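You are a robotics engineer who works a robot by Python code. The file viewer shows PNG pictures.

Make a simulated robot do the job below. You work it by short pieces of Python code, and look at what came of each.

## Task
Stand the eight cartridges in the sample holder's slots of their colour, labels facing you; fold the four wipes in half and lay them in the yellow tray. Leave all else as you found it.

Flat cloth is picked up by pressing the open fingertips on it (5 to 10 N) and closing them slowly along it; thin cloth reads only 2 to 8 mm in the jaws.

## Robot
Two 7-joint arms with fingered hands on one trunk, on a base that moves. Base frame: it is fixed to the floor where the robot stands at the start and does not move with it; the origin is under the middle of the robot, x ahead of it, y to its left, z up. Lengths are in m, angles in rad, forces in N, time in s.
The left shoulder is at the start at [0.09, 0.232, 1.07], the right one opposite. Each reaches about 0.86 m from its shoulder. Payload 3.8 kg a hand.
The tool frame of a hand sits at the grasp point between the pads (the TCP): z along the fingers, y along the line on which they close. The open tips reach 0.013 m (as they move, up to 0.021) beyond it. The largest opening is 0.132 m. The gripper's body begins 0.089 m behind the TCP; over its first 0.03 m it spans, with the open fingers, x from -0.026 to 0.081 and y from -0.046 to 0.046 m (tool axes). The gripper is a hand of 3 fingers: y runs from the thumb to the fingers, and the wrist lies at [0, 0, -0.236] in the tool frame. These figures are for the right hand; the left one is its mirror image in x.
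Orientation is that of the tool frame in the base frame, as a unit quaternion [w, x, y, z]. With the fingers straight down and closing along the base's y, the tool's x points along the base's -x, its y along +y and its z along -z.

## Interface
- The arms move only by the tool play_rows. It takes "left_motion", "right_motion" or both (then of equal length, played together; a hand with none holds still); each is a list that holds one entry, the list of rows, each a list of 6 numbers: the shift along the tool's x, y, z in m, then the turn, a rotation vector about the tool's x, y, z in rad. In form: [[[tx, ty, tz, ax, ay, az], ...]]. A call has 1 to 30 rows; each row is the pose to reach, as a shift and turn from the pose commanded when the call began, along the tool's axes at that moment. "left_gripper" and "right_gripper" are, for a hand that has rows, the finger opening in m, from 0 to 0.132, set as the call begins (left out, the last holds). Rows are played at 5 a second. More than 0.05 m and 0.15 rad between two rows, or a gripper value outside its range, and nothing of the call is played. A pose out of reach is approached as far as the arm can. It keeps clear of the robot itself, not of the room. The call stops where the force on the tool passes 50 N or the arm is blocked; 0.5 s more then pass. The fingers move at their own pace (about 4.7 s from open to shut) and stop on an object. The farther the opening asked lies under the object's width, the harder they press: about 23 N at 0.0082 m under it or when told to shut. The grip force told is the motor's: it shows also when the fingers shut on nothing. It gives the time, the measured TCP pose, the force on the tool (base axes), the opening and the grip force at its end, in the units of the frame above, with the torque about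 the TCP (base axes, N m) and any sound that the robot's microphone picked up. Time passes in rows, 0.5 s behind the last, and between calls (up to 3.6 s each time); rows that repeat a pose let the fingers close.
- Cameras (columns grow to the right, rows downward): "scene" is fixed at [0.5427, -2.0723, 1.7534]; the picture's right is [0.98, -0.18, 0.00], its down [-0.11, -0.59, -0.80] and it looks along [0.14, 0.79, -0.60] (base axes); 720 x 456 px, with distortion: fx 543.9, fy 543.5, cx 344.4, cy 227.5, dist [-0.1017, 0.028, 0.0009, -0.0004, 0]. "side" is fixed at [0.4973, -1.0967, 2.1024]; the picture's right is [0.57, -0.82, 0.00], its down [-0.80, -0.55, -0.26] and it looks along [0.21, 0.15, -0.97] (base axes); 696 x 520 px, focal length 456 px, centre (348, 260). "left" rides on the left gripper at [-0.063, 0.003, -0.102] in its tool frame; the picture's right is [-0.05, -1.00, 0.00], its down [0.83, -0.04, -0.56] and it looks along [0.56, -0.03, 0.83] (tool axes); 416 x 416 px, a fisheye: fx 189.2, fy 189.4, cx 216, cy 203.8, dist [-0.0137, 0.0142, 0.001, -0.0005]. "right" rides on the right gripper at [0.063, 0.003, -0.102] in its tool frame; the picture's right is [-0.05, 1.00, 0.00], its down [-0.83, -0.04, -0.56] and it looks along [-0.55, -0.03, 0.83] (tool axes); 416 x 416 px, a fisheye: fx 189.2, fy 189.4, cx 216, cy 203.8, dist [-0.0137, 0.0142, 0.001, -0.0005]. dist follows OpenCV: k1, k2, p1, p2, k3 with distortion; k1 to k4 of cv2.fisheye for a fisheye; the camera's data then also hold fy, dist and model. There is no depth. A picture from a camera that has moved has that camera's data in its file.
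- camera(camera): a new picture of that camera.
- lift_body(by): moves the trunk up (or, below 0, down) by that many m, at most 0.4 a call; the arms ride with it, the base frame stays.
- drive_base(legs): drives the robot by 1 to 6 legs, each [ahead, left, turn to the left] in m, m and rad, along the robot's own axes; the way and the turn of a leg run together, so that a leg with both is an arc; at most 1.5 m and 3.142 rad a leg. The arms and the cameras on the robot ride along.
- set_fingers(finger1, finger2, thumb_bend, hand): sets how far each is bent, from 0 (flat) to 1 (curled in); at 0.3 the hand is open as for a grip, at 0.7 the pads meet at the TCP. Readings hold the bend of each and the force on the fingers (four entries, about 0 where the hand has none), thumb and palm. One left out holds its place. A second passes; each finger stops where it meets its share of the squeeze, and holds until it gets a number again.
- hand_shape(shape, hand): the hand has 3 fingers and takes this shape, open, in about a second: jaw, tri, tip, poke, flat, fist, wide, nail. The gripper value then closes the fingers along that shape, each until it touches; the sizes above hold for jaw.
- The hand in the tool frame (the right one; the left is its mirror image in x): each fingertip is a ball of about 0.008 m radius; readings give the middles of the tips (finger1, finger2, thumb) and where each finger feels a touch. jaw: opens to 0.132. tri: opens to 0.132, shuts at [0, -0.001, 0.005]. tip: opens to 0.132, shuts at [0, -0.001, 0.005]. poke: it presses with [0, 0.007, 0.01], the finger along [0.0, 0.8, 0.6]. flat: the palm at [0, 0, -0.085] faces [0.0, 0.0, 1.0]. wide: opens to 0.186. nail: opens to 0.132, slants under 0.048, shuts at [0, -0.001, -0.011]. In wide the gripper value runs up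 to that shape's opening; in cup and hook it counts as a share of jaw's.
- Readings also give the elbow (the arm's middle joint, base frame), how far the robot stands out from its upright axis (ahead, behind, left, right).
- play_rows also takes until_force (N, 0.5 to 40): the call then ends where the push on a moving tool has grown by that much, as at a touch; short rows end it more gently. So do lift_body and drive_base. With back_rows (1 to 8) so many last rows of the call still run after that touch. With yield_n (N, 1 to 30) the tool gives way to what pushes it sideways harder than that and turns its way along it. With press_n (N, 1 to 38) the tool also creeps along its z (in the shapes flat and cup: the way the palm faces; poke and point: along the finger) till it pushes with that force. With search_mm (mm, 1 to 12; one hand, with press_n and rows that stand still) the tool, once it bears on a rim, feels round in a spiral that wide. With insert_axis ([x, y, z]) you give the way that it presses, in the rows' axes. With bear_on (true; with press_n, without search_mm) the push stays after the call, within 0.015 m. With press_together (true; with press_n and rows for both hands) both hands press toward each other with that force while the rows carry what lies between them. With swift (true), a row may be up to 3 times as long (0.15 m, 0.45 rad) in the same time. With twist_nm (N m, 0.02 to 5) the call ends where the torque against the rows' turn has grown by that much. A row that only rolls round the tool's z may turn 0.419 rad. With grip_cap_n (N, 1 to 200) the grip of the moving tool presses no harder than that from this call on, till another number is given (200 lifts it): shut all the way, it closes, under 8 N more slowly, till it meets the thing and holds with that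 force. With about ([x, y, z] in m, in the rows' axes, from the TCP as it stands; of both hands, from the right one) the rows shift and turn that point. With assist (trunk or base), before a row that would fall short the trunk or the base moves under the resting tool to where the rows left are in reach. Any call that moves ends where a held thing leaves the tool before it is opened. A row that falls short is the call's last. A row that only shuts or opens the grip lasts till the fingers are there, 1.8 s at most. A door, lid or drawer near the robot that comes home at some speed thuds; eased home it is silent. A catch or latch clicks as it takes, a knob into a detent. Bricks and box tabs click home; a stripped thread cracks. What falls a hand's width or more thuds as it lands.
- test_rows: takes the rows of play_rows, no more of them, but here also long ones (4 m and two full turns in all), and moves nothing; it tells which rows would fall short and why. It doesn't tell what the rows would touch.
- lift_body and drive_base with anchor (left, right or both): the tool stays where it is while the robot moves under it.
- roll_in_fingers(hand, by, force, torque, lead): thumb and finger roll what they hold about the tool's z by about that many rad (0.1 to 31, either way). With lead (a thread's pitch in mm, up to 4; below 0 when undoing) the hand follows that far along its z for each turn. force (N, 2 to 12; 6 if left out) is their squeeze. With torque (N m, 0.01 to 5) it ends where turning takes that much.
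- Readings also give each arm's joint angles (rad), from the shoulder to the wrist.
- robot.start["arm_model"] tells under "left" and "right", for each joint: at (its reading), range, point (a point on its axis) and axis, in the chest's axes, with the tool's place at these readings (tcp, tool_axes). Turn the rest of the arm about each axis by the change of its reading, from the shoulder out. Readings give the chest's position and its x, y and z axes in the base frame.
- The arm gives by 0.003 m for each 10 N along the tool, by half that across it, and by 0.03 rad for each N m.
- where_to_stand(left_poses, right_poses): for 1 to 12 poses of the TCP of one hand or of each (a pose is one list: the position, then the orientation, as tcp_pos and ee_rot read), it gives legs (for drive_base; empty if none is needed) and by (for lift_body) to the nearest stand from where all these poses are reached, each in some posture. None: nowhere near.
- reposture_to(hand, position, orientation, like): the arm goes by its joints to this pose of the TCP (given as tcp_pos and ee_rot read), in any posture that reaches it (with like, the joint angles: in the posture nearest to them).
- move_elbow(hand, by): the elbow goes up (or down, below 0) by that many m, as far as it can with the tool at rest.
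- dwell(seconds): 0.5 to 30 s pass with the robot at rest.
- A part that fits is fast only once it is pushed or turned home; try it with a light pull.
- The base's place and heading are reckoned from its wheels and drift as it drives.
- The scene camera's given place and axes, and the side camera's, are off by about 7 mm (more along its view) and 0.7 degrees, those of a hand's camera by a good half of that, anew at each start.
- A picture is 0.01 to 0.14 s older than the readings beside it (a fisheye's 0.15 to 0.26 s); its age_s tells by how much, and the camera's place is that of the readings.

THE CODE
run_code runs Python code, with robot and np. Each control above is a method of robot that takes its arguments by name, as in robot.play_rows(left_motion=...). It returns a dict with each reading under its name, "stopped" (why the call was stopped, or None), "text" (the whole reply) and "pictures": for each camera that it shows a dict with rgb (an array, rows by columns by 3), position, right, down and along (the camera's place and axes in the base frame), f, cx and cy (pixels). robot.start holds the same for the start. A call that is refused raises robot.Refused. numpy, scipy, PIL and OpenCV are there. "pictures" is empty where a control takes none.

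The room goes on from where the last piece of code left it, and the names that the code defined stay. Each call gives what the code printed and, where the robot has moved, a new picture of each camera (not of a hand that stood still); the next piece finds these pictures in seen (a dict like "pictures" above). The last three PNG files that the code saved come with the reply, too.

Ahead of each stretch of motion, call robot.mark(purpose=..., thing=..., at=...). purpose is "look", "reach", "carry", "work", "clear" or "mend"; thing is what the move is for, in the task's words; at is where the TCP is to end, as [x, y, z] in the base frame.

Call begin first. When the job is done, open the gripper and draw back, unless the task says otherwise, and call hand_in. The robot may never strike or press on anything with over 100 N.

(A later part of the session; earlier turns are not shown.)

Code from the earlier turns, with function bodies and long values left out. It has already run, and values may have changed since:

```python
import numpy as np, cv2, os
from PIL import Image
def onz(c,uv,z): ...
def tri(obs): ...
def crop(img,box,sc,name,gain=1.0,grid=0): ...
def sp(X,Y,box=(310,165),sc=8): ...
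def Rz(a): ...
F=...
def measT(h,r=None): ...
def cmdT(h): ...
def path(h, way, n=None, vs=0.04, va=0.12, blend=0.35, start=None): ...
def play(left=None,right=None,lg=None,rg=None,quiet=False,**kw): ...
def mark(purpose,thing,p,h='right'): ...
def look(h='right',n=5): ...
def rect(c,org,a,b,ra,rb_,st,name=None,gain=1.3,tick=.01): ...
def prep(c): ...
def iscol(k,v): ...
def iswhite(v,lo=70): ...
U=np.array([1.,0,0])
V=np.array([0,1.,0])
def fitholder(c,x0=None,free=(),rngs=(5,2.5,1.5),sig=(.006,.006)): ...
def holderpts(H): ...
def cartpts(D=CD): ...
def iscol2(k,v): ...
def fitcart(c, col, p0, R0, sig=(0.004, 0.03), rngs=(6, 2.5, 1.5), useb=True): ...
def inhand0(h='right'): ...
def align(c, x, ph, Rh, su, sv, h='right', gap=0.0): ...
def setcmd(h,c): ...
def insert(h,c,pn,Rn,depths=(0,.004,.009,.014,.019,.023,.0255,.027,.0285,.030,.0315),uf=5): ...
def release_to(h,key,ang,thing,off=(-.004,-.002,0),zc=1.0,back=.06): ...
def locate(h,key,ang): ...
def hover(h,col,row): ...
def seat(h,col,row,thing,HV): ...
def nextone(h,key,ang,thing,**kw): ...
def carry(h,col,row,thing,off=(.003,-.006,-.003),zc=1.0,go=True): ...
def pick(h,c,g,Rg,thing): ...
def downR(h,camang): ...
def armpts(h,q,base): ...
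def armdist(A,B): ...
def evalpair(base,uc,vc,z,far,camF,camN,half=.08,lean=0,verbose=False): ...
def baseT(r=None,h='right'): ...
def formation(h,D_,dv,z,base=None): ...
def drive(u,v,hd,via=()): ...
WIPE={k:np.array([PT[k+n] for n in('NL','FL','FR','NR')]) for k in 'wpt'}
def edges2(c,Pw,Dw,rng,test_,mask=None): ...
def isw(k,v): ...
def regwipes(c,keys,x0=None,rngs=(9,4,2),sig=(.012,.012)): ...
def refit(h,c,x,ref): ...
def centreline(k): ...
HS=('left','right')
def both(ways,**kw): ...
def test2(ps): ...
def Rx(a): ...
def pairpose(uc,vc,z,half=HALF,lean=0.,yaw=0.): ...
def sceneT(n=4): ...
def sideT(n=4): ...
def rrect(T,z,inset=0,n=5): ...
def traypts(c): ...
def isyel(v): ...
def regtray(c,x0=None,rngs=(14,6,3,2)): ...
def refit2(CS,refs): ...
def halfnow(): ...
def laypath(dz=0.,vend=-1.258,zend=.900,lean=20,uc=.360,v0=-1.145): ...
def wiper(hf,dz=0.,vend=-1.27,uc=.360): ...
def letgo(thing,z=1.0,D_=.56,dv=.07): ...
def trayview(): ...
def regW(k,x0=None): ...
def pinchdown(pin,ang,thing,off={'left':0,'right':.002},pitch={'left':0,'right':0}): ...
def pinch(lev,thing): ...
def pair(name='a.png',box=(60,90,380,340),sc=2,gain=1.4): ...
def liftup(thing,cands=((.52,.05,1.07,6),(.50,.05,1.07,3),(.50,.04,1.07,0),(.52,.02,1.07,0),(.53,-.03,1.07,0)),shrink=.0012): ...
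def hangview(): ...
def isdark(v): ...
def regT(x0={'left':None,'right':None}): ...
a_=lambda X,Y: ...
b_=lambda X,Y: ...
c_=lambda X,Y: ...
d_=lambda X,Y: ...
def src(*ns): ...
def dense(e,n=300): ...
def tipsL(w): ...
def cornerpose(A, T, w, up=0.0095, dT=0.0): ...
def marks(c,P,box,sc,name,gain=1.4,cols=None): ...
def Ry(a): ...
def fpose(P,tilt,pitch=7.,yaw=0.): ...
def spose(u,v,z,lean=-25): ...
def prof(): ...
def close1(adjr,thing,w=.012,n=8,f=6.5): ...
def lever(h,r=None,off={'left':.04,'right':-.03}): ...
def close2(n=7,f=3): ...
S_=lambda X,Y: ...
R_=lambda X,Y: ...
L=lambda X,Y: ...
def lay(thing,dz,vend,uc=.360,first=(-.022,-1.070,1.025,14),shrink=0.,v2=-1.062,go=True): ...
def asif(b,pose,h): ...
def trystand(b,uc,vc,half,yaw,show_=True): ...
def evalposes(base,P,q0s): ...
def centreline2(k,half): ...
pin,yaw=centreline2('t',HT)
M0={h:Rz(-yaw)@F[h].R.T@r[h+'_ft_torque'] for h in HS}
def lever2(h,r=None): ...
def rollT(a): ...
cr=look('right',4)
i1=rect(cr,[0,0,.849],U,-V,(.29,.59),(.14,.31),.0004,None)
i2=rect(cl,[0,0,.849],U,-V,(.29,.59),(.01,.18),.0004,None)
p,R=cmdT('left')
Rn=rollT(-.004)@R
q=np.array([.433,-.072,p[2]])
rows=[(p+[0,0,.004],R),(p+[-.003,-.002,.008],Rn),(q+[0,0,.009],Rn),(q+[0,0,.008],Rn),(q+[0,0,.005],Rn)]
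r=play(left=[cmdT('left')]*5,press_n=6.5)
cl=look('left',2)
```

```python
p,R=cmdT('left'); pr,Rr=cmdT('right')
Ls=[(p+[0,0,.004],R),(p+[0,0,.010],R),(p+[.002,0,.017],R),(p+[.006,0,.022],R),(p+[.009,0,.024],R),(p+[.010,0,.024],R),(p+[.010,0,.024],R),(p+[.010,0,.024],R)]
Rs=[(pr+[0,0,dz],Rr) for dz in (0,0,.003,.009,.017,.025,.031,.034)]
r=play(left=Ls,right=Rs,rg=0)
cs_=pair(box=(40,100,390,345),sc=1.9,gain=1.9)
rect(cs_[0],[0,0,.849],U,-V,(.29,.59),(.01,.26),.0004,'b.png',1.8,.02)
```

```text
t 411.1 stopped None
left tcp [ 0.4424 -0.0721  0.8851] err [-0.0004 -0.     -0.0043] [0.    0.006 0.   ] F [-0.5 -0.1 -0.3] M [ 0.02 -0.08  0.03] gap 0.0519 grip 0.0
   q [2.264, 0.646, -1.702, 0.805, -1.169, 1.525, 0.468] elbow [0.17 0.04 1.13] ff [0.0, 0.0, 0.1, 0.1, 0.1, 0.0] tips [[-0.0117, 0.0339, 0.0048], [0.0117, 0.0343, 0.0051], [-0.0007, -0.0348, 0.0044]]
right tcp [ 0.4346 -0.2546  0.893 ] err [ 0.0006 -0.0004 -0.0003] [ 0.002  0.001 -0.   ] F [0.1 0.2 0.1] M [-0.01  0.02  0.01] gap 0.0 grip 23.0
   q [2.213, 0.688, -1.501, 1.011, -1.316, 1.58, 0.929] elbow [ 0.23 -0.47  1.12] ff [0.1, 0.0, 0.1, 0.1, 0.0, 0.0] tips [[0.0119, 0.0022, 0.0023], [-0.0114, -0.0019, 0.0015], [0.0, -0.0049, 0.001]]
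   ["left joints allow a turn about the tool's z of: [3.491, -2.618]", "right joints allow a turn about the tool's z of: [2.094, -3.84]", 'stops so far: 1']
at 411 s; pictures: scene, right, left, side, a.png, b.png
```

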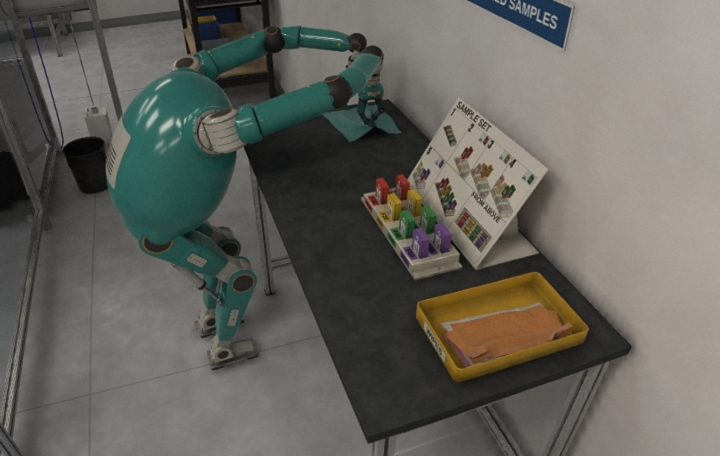

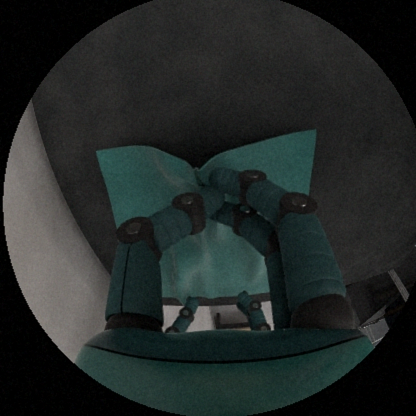

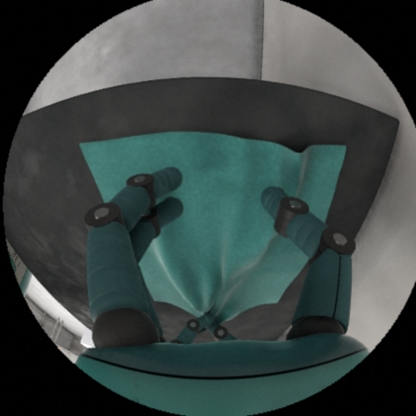

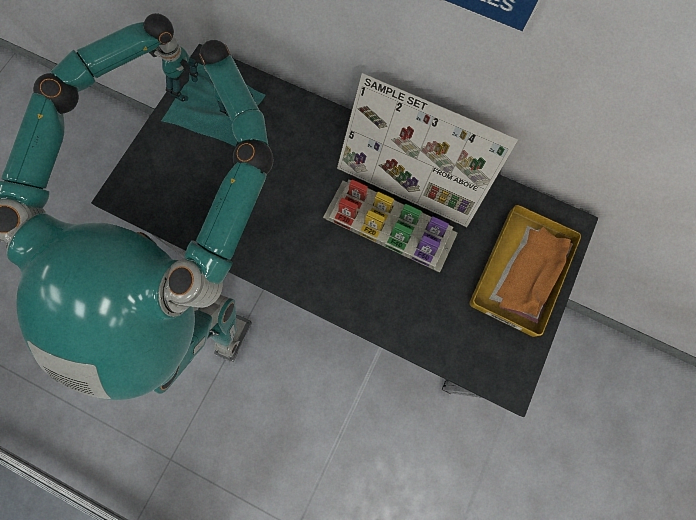

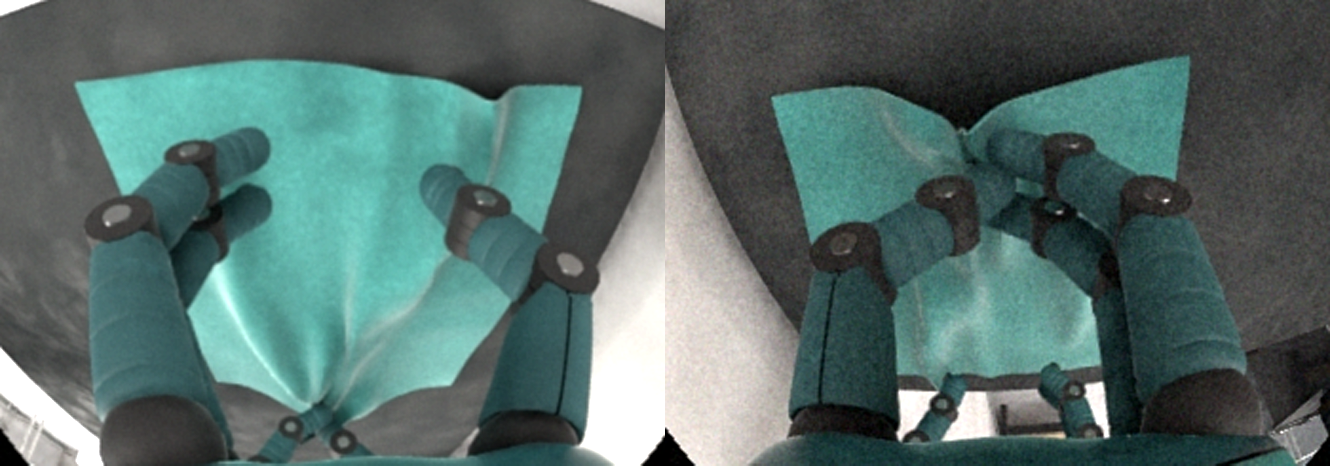

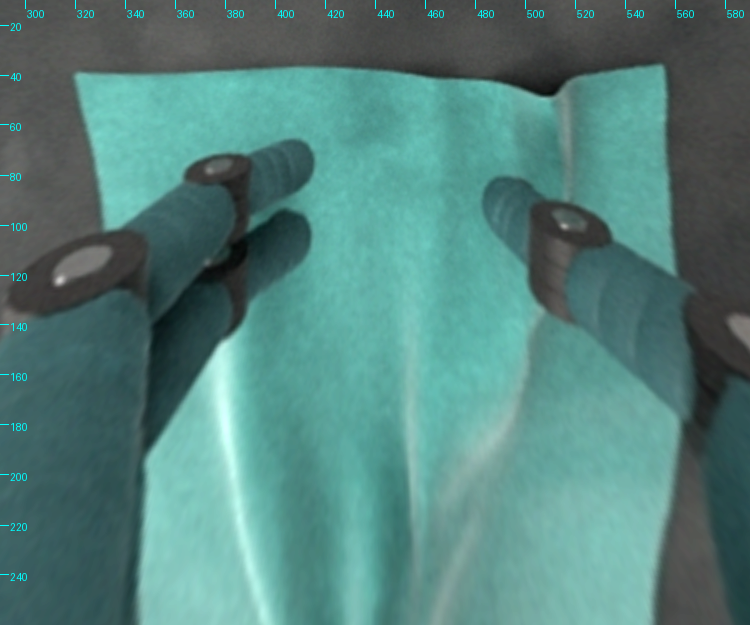

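```python
p,R=cmdT('left'); Rn=rollT(-.002)@R; q=np.array([.4445,-.074,.8700])
mark('work','teal wipe',q,'left')
r=play(left=path('left',[(q,Rn)],n=3),quiet=True)
M0['left']=Rz(-yaw)@F['left'].R.T@r['left_ft_torque']; print(M0,r['left_wrist_force'],measT('left')[0])
r=play(left=[cmdT('left')]*5,press_n=7); lv=lever2('left'); print(lv)
if r['left_wrist_force'][2]>5 and abs(lv)<.02:
    a=float(np.clip((lv-.001)*.3,-.005,.005))
    r=play(left=[(cmdT('left')[0],rollT(a)@cmdT('left')[1])]*8,press_n=7,lg=.012); print(a,lever2('left'))
cs_=pair(box=(40,100,390,345),sc=1.9,gain=1.9)
```

```text
{'left': array([-0.0608, -0.0938,  0.03  ]), 'right': array([0.021 , 0.0077, 0.    ])} [-0.5, -0.9, 0.1] [ 0.4445 -0.0734  0.8657]
t 413.4 stopped None
left tcp [ 0.4444 -0.0736  0.8652] err [0. 0. 0.] [0. 0. 0.] F [-0.3 -0.3  6.7] M [0.12 0.   0.04] gap 0.0524 grip 0.1
   q [2.232, 0.642, -1.703, 0.817, -1.182, 1.484, 0.476] elbow [0.17 0.05 1.12] ff [0.1, 0.0, 0.1, 0.0, 0.1, 0.0] tips [[-0.0117, 0.0339, 0.0048], [0.0117, 0.0343, 0.0051], [-0.0007, -0.0348, 0.0044]]
   ["left joints allow a turn about the tool's z of: [3.491, -2.618]", 'stops so far: 1']
0.0094
t 415.5 stopped None
left tcp [ 0.4447 -0.0735  0.8629] err [0. 0. 0.] [0. 0. 0.] F [-1.  -0.2  8.6] M [ 0.1  -0.01  0.02] gap 0.0086 grip 2.8
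   q [2.229, 0.637, -1.703, 0.808, -1.183, 1.485, 0.471] elbow [0.17 0.04 1.12] ff [0.0, 0.0, 0.1, 0.0, 0.1, 0.0] tips [[-0.0111, 0.0062, 0.0033], [0.0122, 0.009, 0.003], [0.0, -0.0038, -0.0002]]
   ["left joints allow a turn about the tool's z of: [3.491, -2.618]", 'stops so far: 1']
0.00252 0.0042
at 416 s; pictures: scene, left, side, a.png
```

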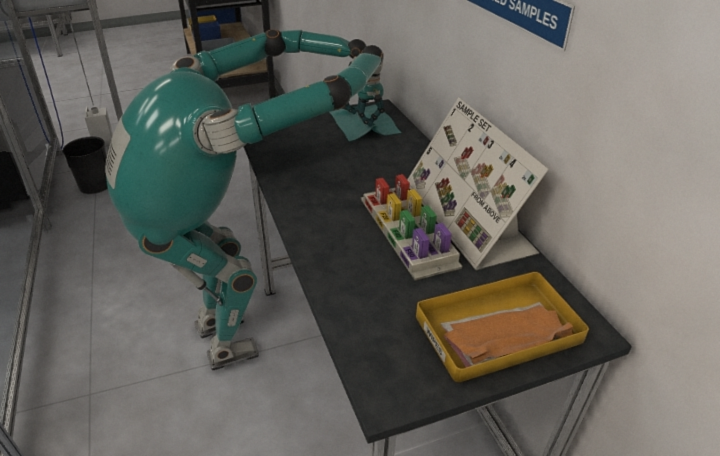

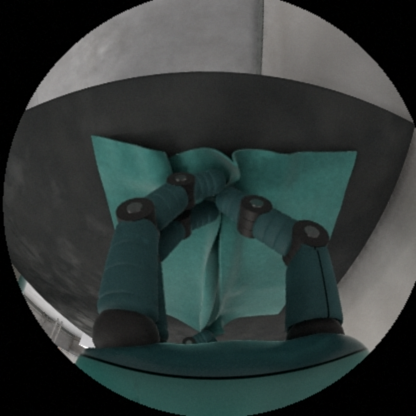

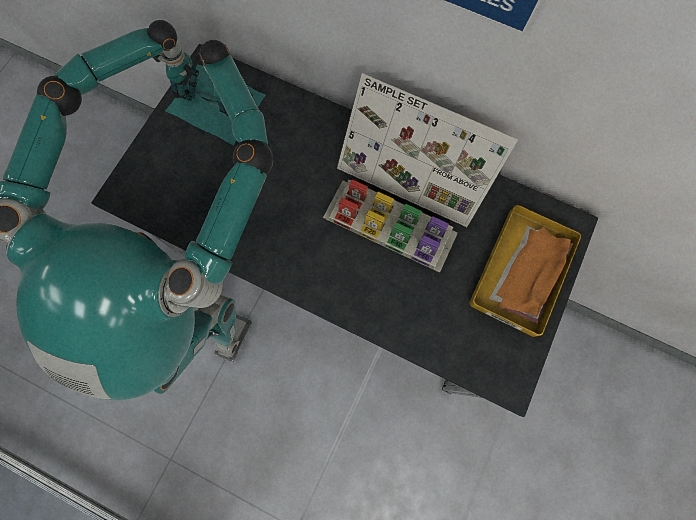

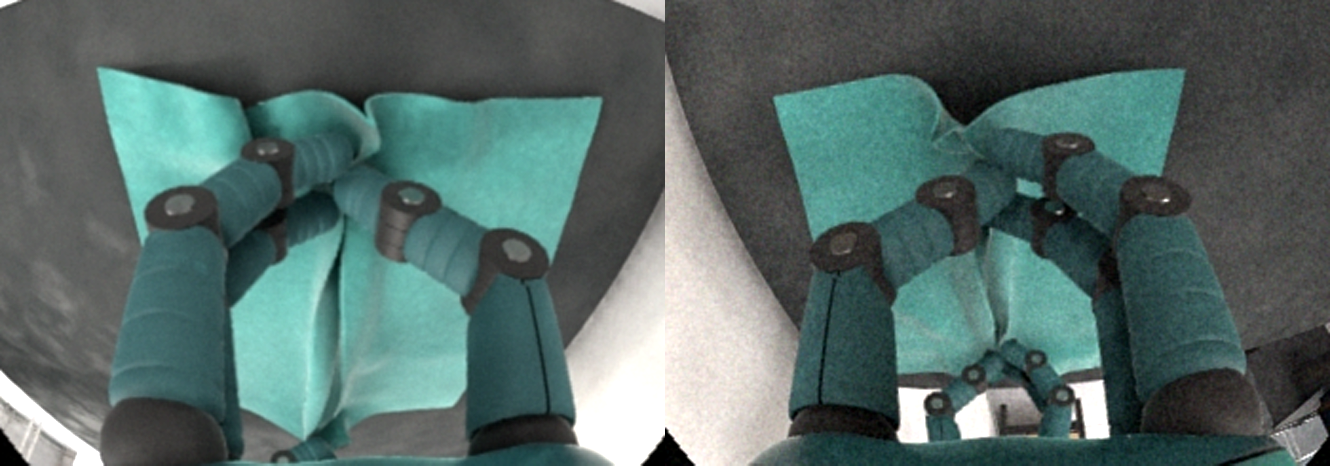

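```python
cr=look('right',4); cl=look('left',4); cS=sceneT(4); cs=sideT(4)
crop(cr['rgb'],(150,135,280,305),6,'a.png',2.4,grid=10)
crop(cl['rgb'],(150,135,280,345),5,'b.png',2.0,grid=10)
Image.fromarray(np.concatenate([cv2.resize(np.clip(cS['rgb'][85:150,320:410]*1.9,0,255).astype(np.uint8),None,fx=10,fy=10,interpolation=cv2.INTER_CUBIC),cv2.resize(np.clip(cs['rgb'][60:150,155:245]*1.9,0,255).astype(np.uint8),None,fx=10,fy=10,interpolation=cv2.INTER_CUBIC)[150:]],0)).save('c.png')
print('left corners',onz(cl,[[91,135],[357,151]],.849),'right',onz(cr,[[98,151],[314,136]],.849))
```

```text
left corners [[ 0.3557 -0.0308  0.849 ]
 [ 0.5525 -0.035   0.849 ]] right [[ 0.5377 -0.2858  0.849 ]
 [ 0.3475 -0.2817  0.849 ]]
at 416 s; pictures: a.png, b.png, c.png
```

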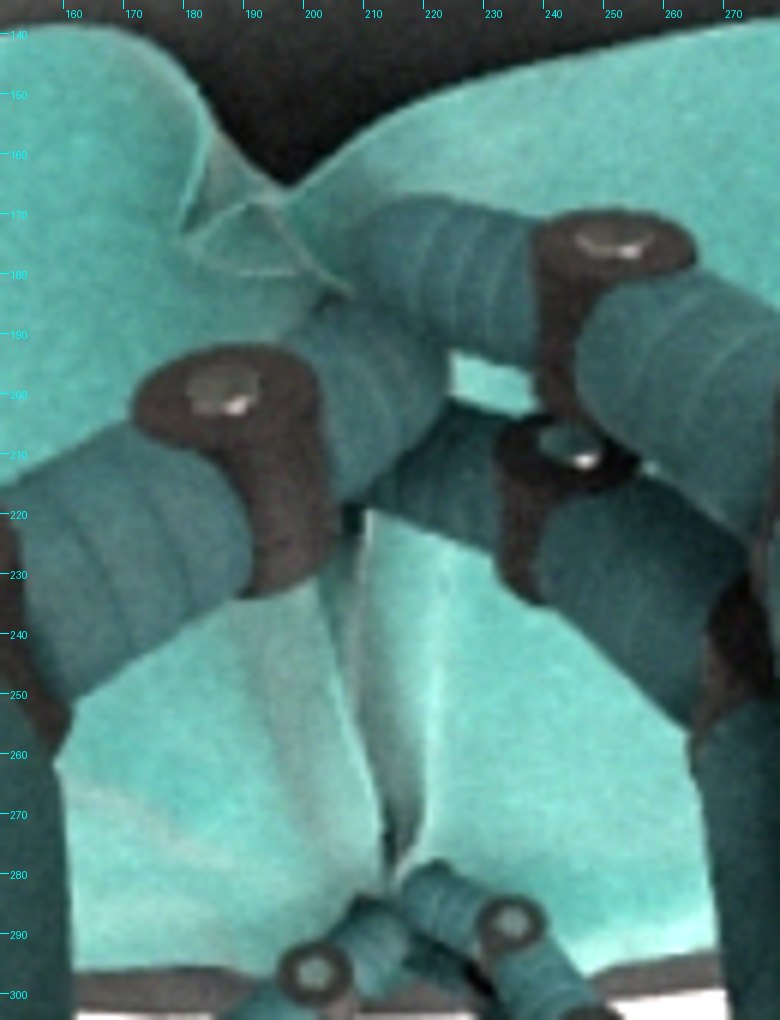

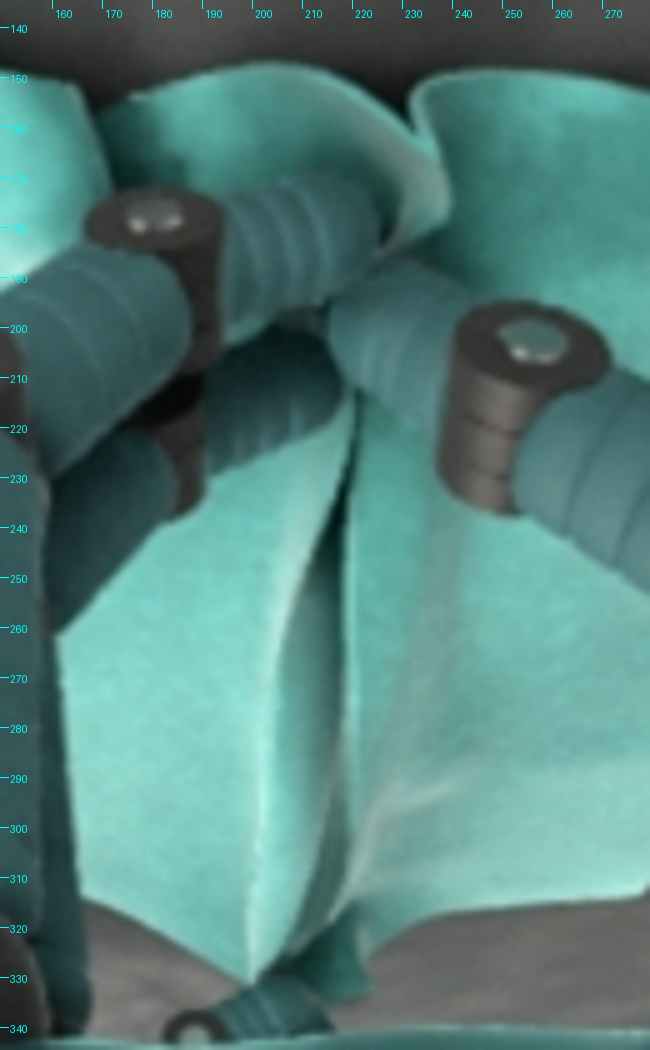

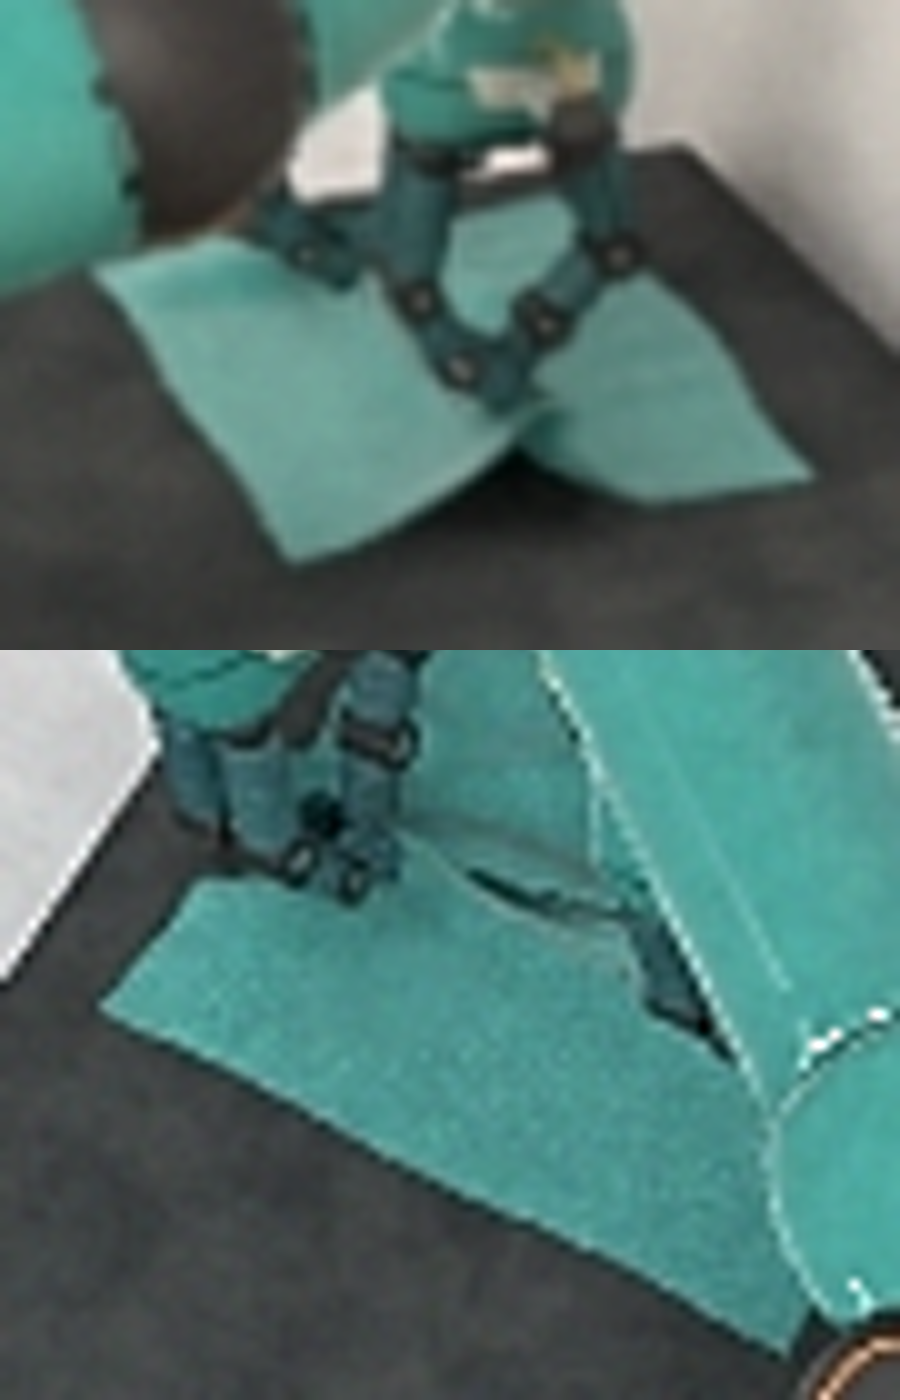

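```python
r=play(left=[cmdT('left')]*6,press_n=3,lg=0,grip_cap_n=12)
cl=look('left',2); cr=look('right',2)
crop(cl['rgb'],(150,135,280,345),5,'b.png',2.0,grid=10); crop(cr['rgb'],(170,240,260,310),9,'a.png',2.4,grid=10)
```

```text
t 417.3 stopped None
left tcp [ 0.444  -0.074   0.8639] err [0. 0. 0.] [0. 0. 0.] F [-1.1 -0.9  3.7] M [ 0.07 -0.02  0.02] gap 0.0033 grip 12.8
   q [2.232, 0.637, -1.703, 0.81, -1.182, 1.489, 0.473] elbow [0.17 0.04 1.12] ff [0.0, 0.1, 0.0, 0.0, 0.0, 0.0] tips [[-0.0121, 0.0046, 0.0043], [0.0126, 0.0069, 0.0044], [0.0004, -0.0041, 0.0011]]
   ["left joints allow a turn about the tool's z of: [3.491, -2.618]", 'stops so far: 1']
at 417 s; pictures: scene, left, side, b.png, a.png
```

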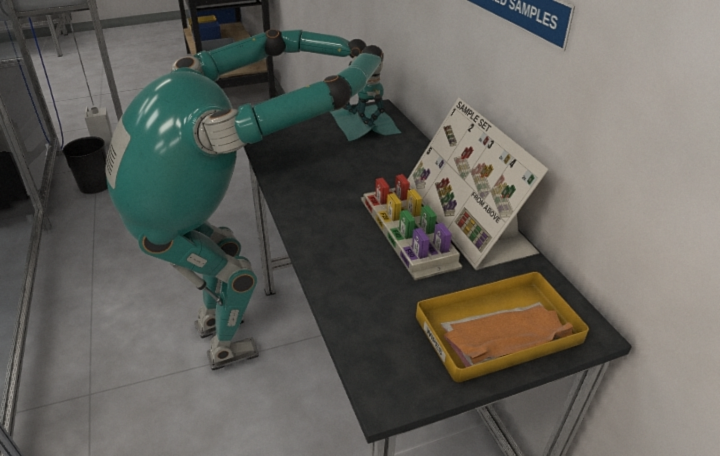

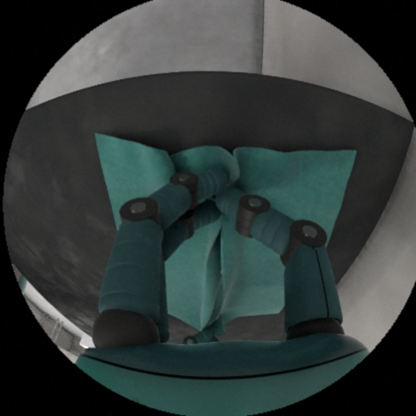

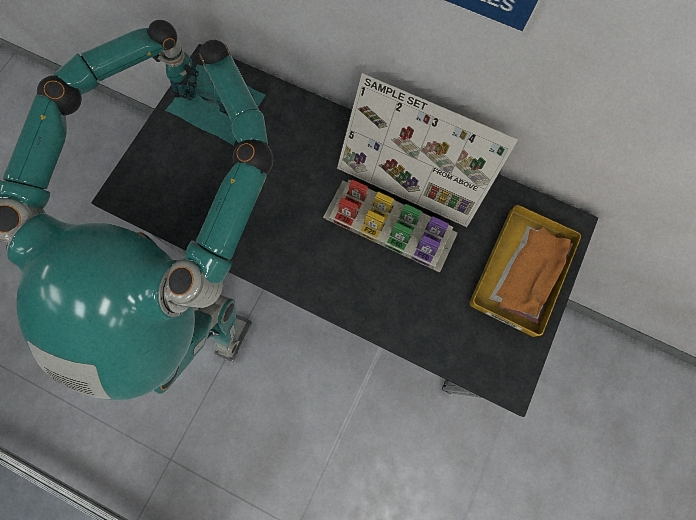

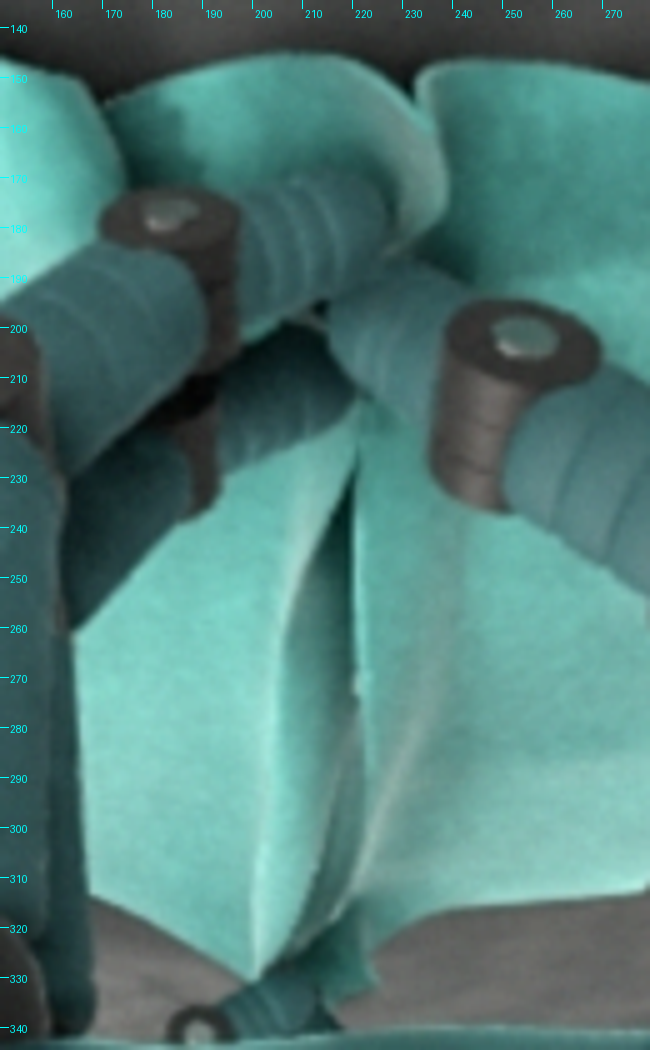

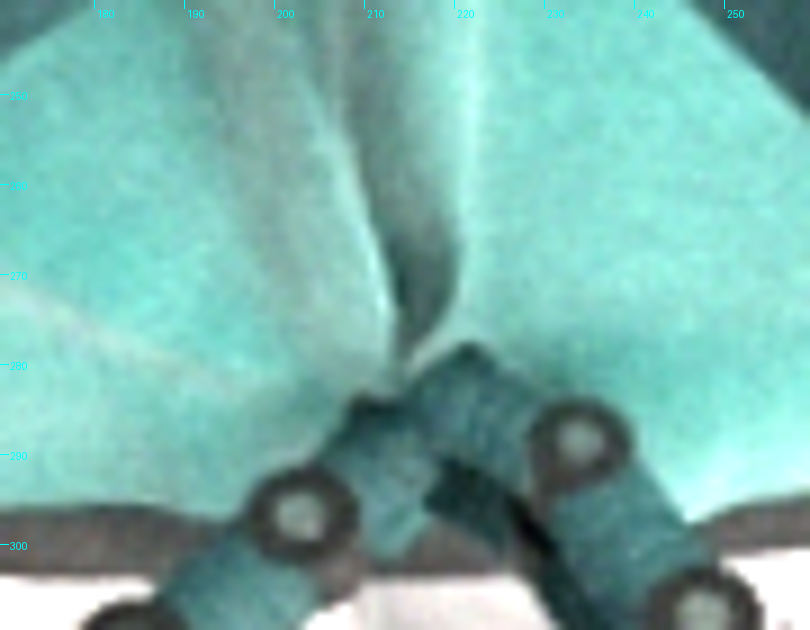

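```python
pl,Rl=cmdT('left'); pr,Rr=cmdT('right'); d=pl-pr; yw=np.arctan2(d[1],d[0]); mid=(pl+pr)/2; hf=np.linalg.norm(d[:2])/2-.001; print(np.degrees(yw),hf)
W_=[pairpose(mid[0],mid[1],.915,hf,0,yw),pairpose(mid[0]-.02,mid[1],1.0,hf,0,yw-.05)]
ps=both({h:[w[h] for w in W_] for h in HS},vs=.014,blend=.7); print(len(ps['left']))
if test2(ps):
    mark('work','teal wipe',ps['left'][-1][0],'left'); r=play(**ps)
    cs_=pair(box=(110,80,330,340),sc=3,gain=1.9)
    cS=sceneT(1); crop(cS['rgb'],(300,55,420,150),8,'b.png',1.8,grid=10)
```

```text
86.83927237722676 0.08925545253917688
12
t 418.8 stopped stopped in row 6 (left hand): the held thing left the tool; the commanded pose is now the measured one
left tcp [ 0.4417 -0.0753  0.9304] err [0. 0. 0.] [0. 0. 0.] F [-0.1 -0.4 -0.3] M [0.07 0.   0.02] gap 0.0 grip 5.7
   q [2.323, 0.646, -1.672, 0.766, -1.166, 1.597, 0.421] elbow [0.17 0.04 1.15] ff [0.0, 0.0, 0.1, 0.0, 0.1, 0.0] tips [[-0.0115, 0.0034, 0.0044], [0.0121, 0.0059, 0.0054], [0.0002, -0.0034, 0.0029]]
right tcp [ 0.4258 -0.2529  0.9447] err [0. 0. 0.] [0. 0. 0.] F [ 0.   0.1 -0.2] M [ 0.01 -0.    0.01] gap 0.0 grip 23.1
   q [2.292, 0.709, -1.48, 1.023, -1.29, 1.653, 0.995] elbow [ 0.22 -0.47  1.15] ff [0.1, 0.0, 0.0, 0.0, 0.0, 0.0] tips [[0.0119, 0.0022, 0.0023], [-0.0114, -0.0019, 0.0015], [0.0003, -0.0049, -0.0002]]
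   ["left joints allow a turn about the tool's z of: [3.316, -2.618]", "right joints allow a turn about the tool's z of: [2.094, -4.014]", 'stops so far: 1', 'stopped in row 6 (left hand): the held thing left the tool; the commanded pose is now the measured one']
at 421 s; pictures: scene, right, left, side, a.png, b.png
```

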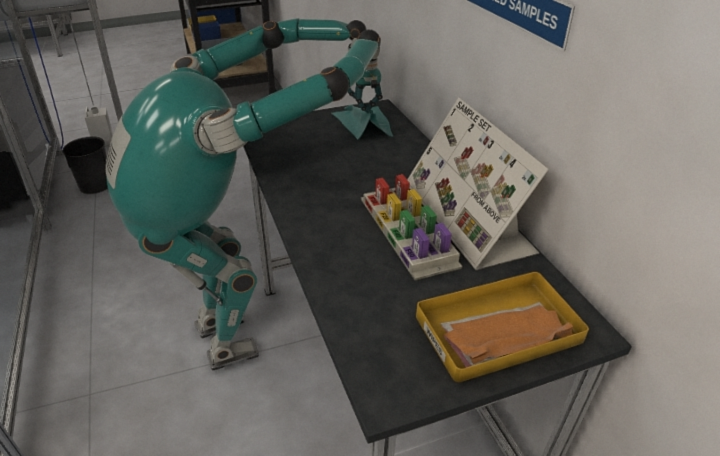

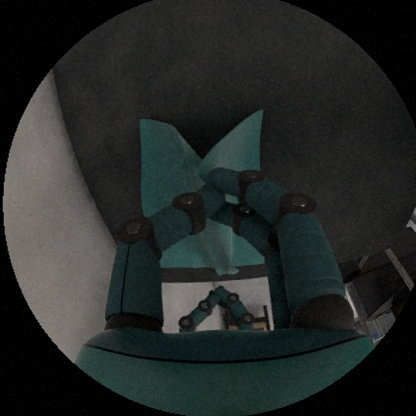

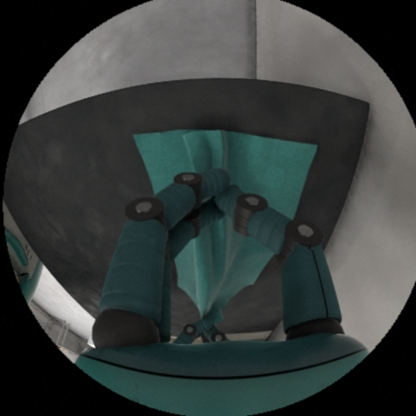

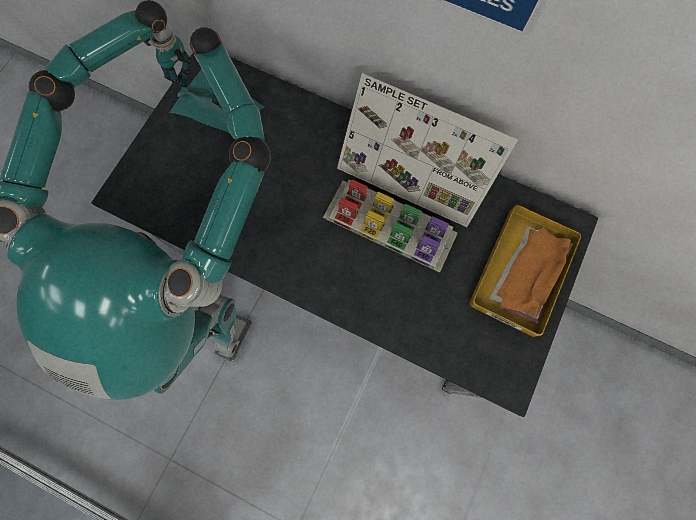

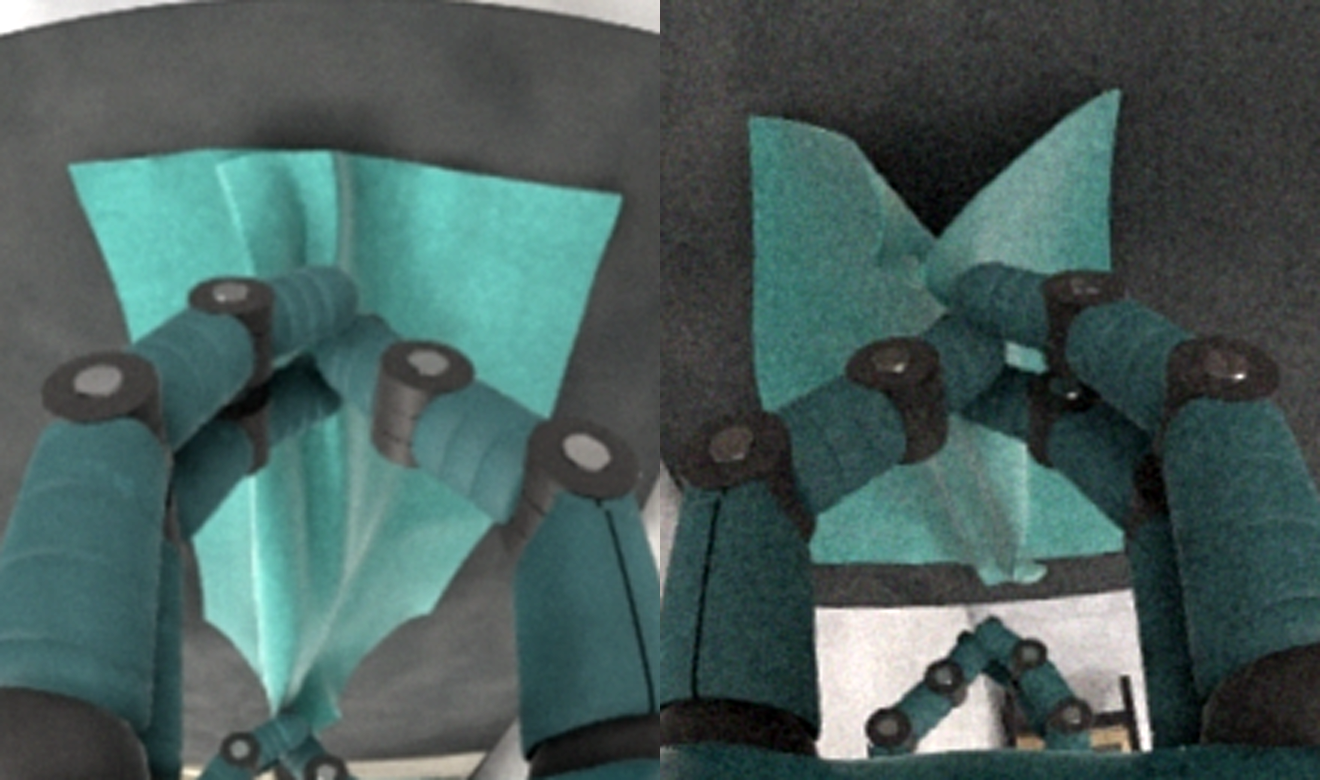

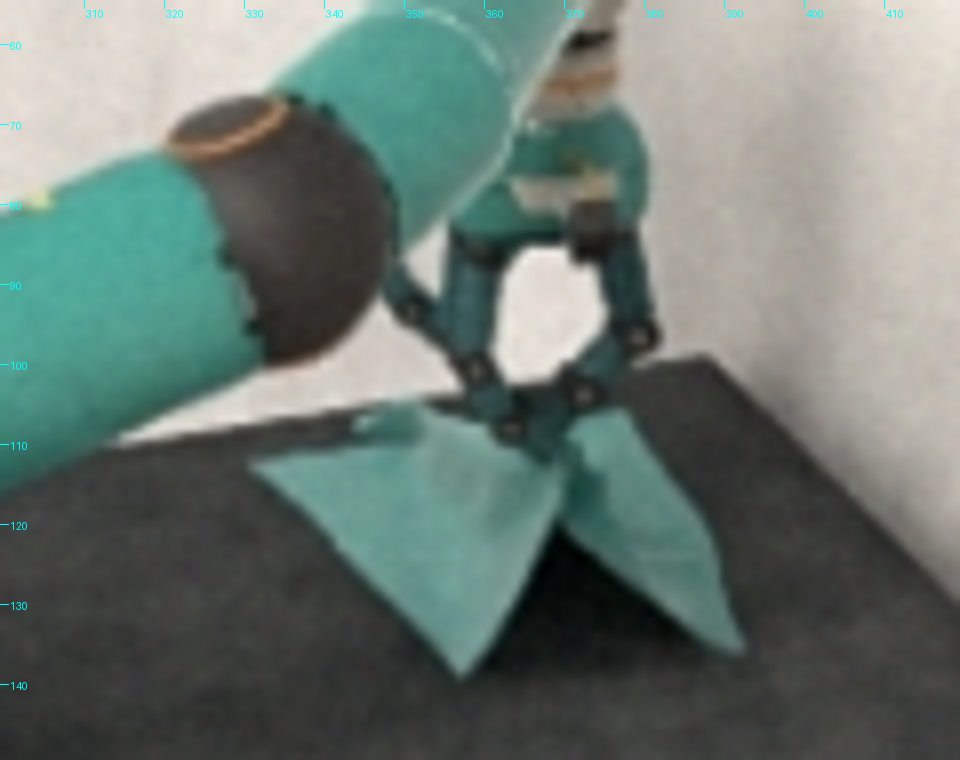

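```python
cr=look('right',4); cl=look('left',4); cS=sceneT(4); cs=sideT(4)
crop(cl['rgb'],(120,115,330,330),4.6,'a.png',2.0,grid=10)
crop(cr['rgb'],(170,215,270,290),9,'b.png',2.6,grid=10)
crop(cs['rgb'],(160,60,270,145),9,'c.png',2.0,grid=10)
print('left corners',onz(cl,[[133,134],[317,145]],.849))
print('A',tri([(cl,np.array([182.,135.])),(cr,np.array([238.,269.]))]),tri([(cl,np.array([182.,135.])),(cS,sp(355,428,(300,55),8))]))
print('B',tri([(cl,np.array([224.,131.])),(cr,np.array([219.,274.]))]))
```

```text
left corners [[ 0.3583 -0.0464  0.849 ]
 [ 0.5535 -0.0578  0.849 ]]
A (array([ 0.4121, -0.0509,  0.8539]), [array([ 1., -0.]), array([0.5, 0.1])]) (array([ 0.4126, -0.0501,  0.8585]), [array([0.7, 0.2]), array([-0.2,  0. ])])
B (array([ 0.4486, -0.0469,  0.8579]), [array([-2.8, -0.2]), array([-1.5,  0.1])])
at 424 s; pictures: a.png, b.png, c.png
```

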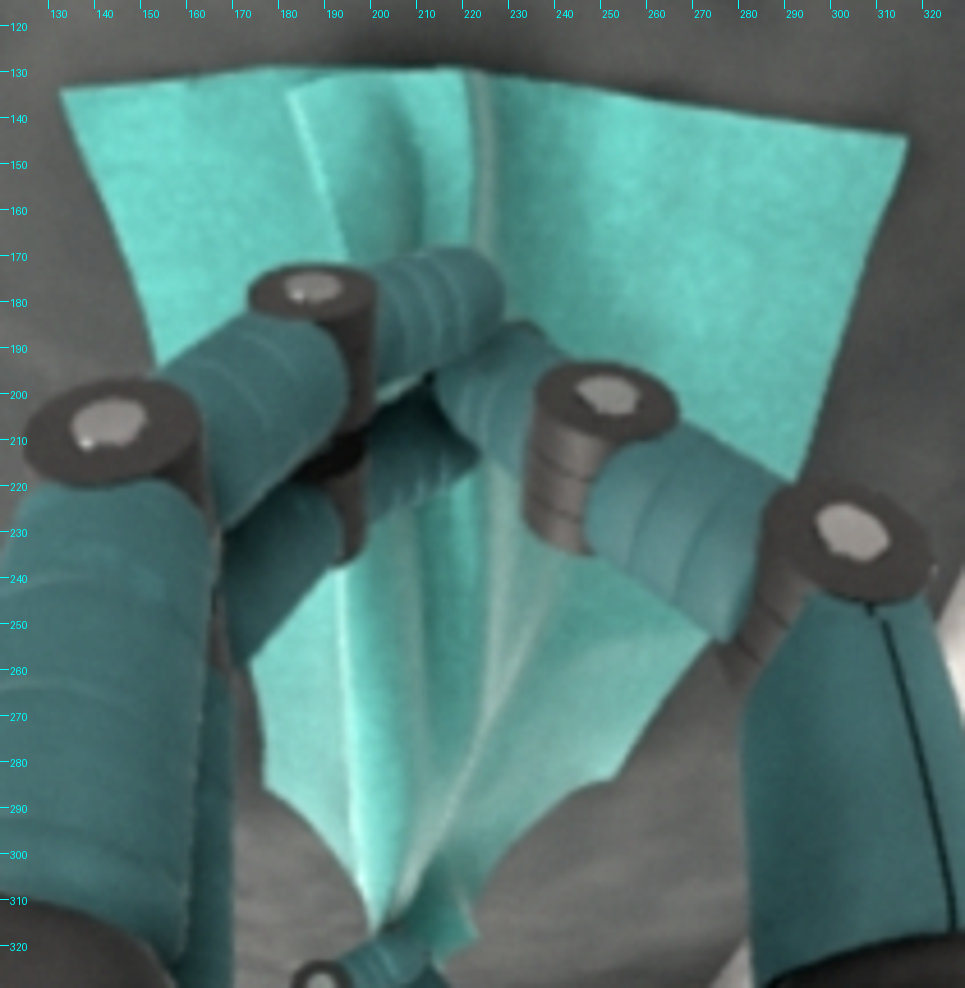

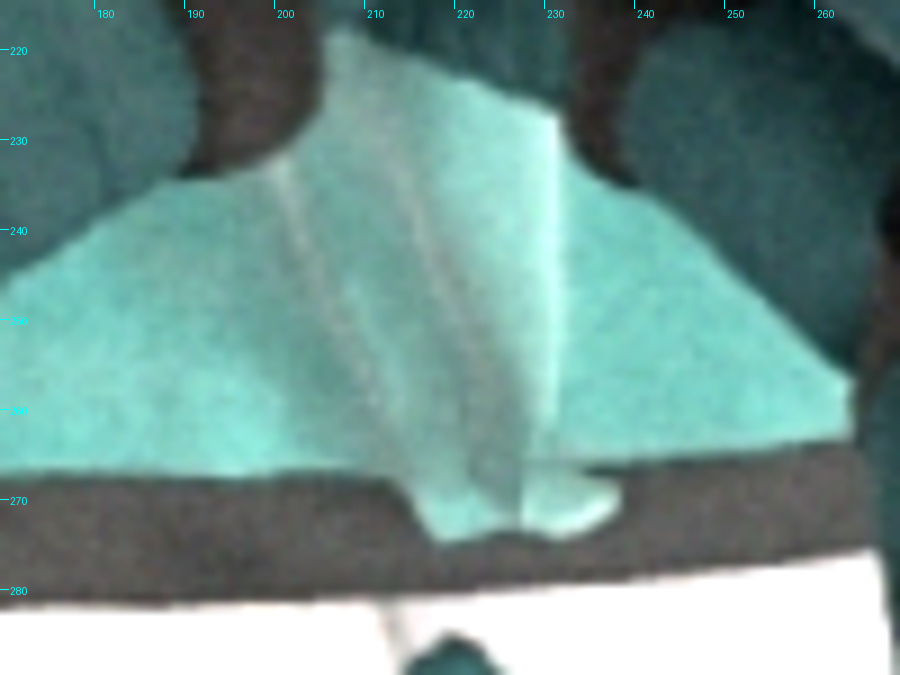

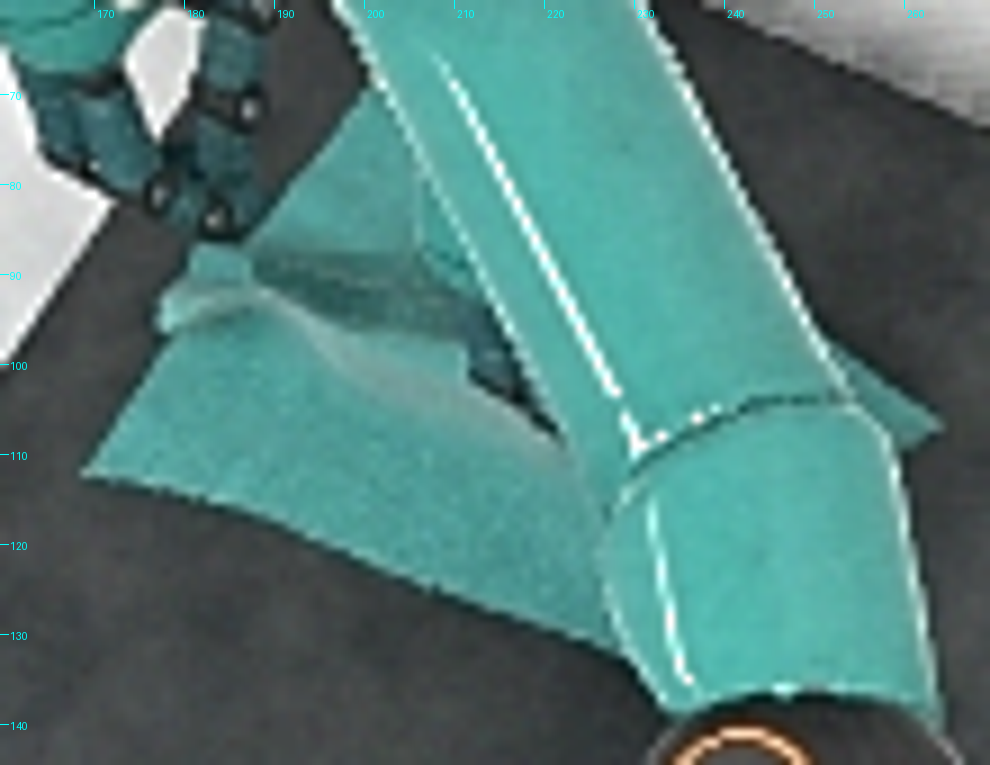

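```python
pl,Rl=cmdT('left'); pr,Rr=cmdT('right')
RWl=Rz(yaw)@Rx(.006)@downR('left',0)
mark('mend','teal wipe',[.43,-.085,.866],'left')
ps={'left':path('left',[(np.array([.428,-.082,.895]),RWl)],n=10),'right':path('right',[(np.array([.430,-.253,.903]),Rr)],n=10)}
r=play(**ps,lg=.056,grip_cap_n=200)
cl=look('left',3); rect(cl,[0,0,.851],U,-V,(.29,.59),(.01,.22),.0004,'a.png',1.8,.02)
cr=look('right',2); crop(cr['rgb'],(150,215,290,310),7,'b.png',2.6,grid=10)
```

```text
t 426.0 stopped None
left tcp [ 0.4284 -0.0815  0.8947] err [ 0.0004  0.0005 -0.0003] [0.005 0.001 0.002] F [-0.5 -0.3  0. ] M [ 0.04 -0.07  0.02] gap 0.0561 grip 0.0
   q [2.285, 0.691, -1.682, 0.925, -1.18, 1.52, 0.545] elbow [0.17 0.06 1.14] ff [0.1, 0.0, 0.1, 0.1, 0.1, 0.0] tips [[-0.0114, 0.036, 0.0051], [0.0123, 0.0355, 0.0053], [-0.0001, -0.0375, 0.0043]]
right tcp [ 0.4301 -0.2531  0.9032] err [ 0.0001 -0.0001  0.0002] [ 0.     0.003 -0.   ] F [0.2 0.2 0.4] M [-0.03  0.03  0.  ] gap 0.0 grip 2.9
   q [2.229, 0.702, -1.494, 1.049, -1.319, 1.587, 1.004] elbow [ 0.23 -0.47  1.13] ff [0.0, 0.0, 0.0, 0.1, 0.1, 0.1] tips [[0.0111, -0.0016, 0.0022], [-0.0121, 0.0016, 0.0034], [0.0, -0.0042, 0.0005]]
   ["left joints allow a turn about the tool's z of: [3.491, -2.618]", "right joints allow a turn about the tool's z of: [2.094, -4.014]", 'stops so far: 1']
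at 426 s; pictures: scene, right, left, side, a.png, b.png
```

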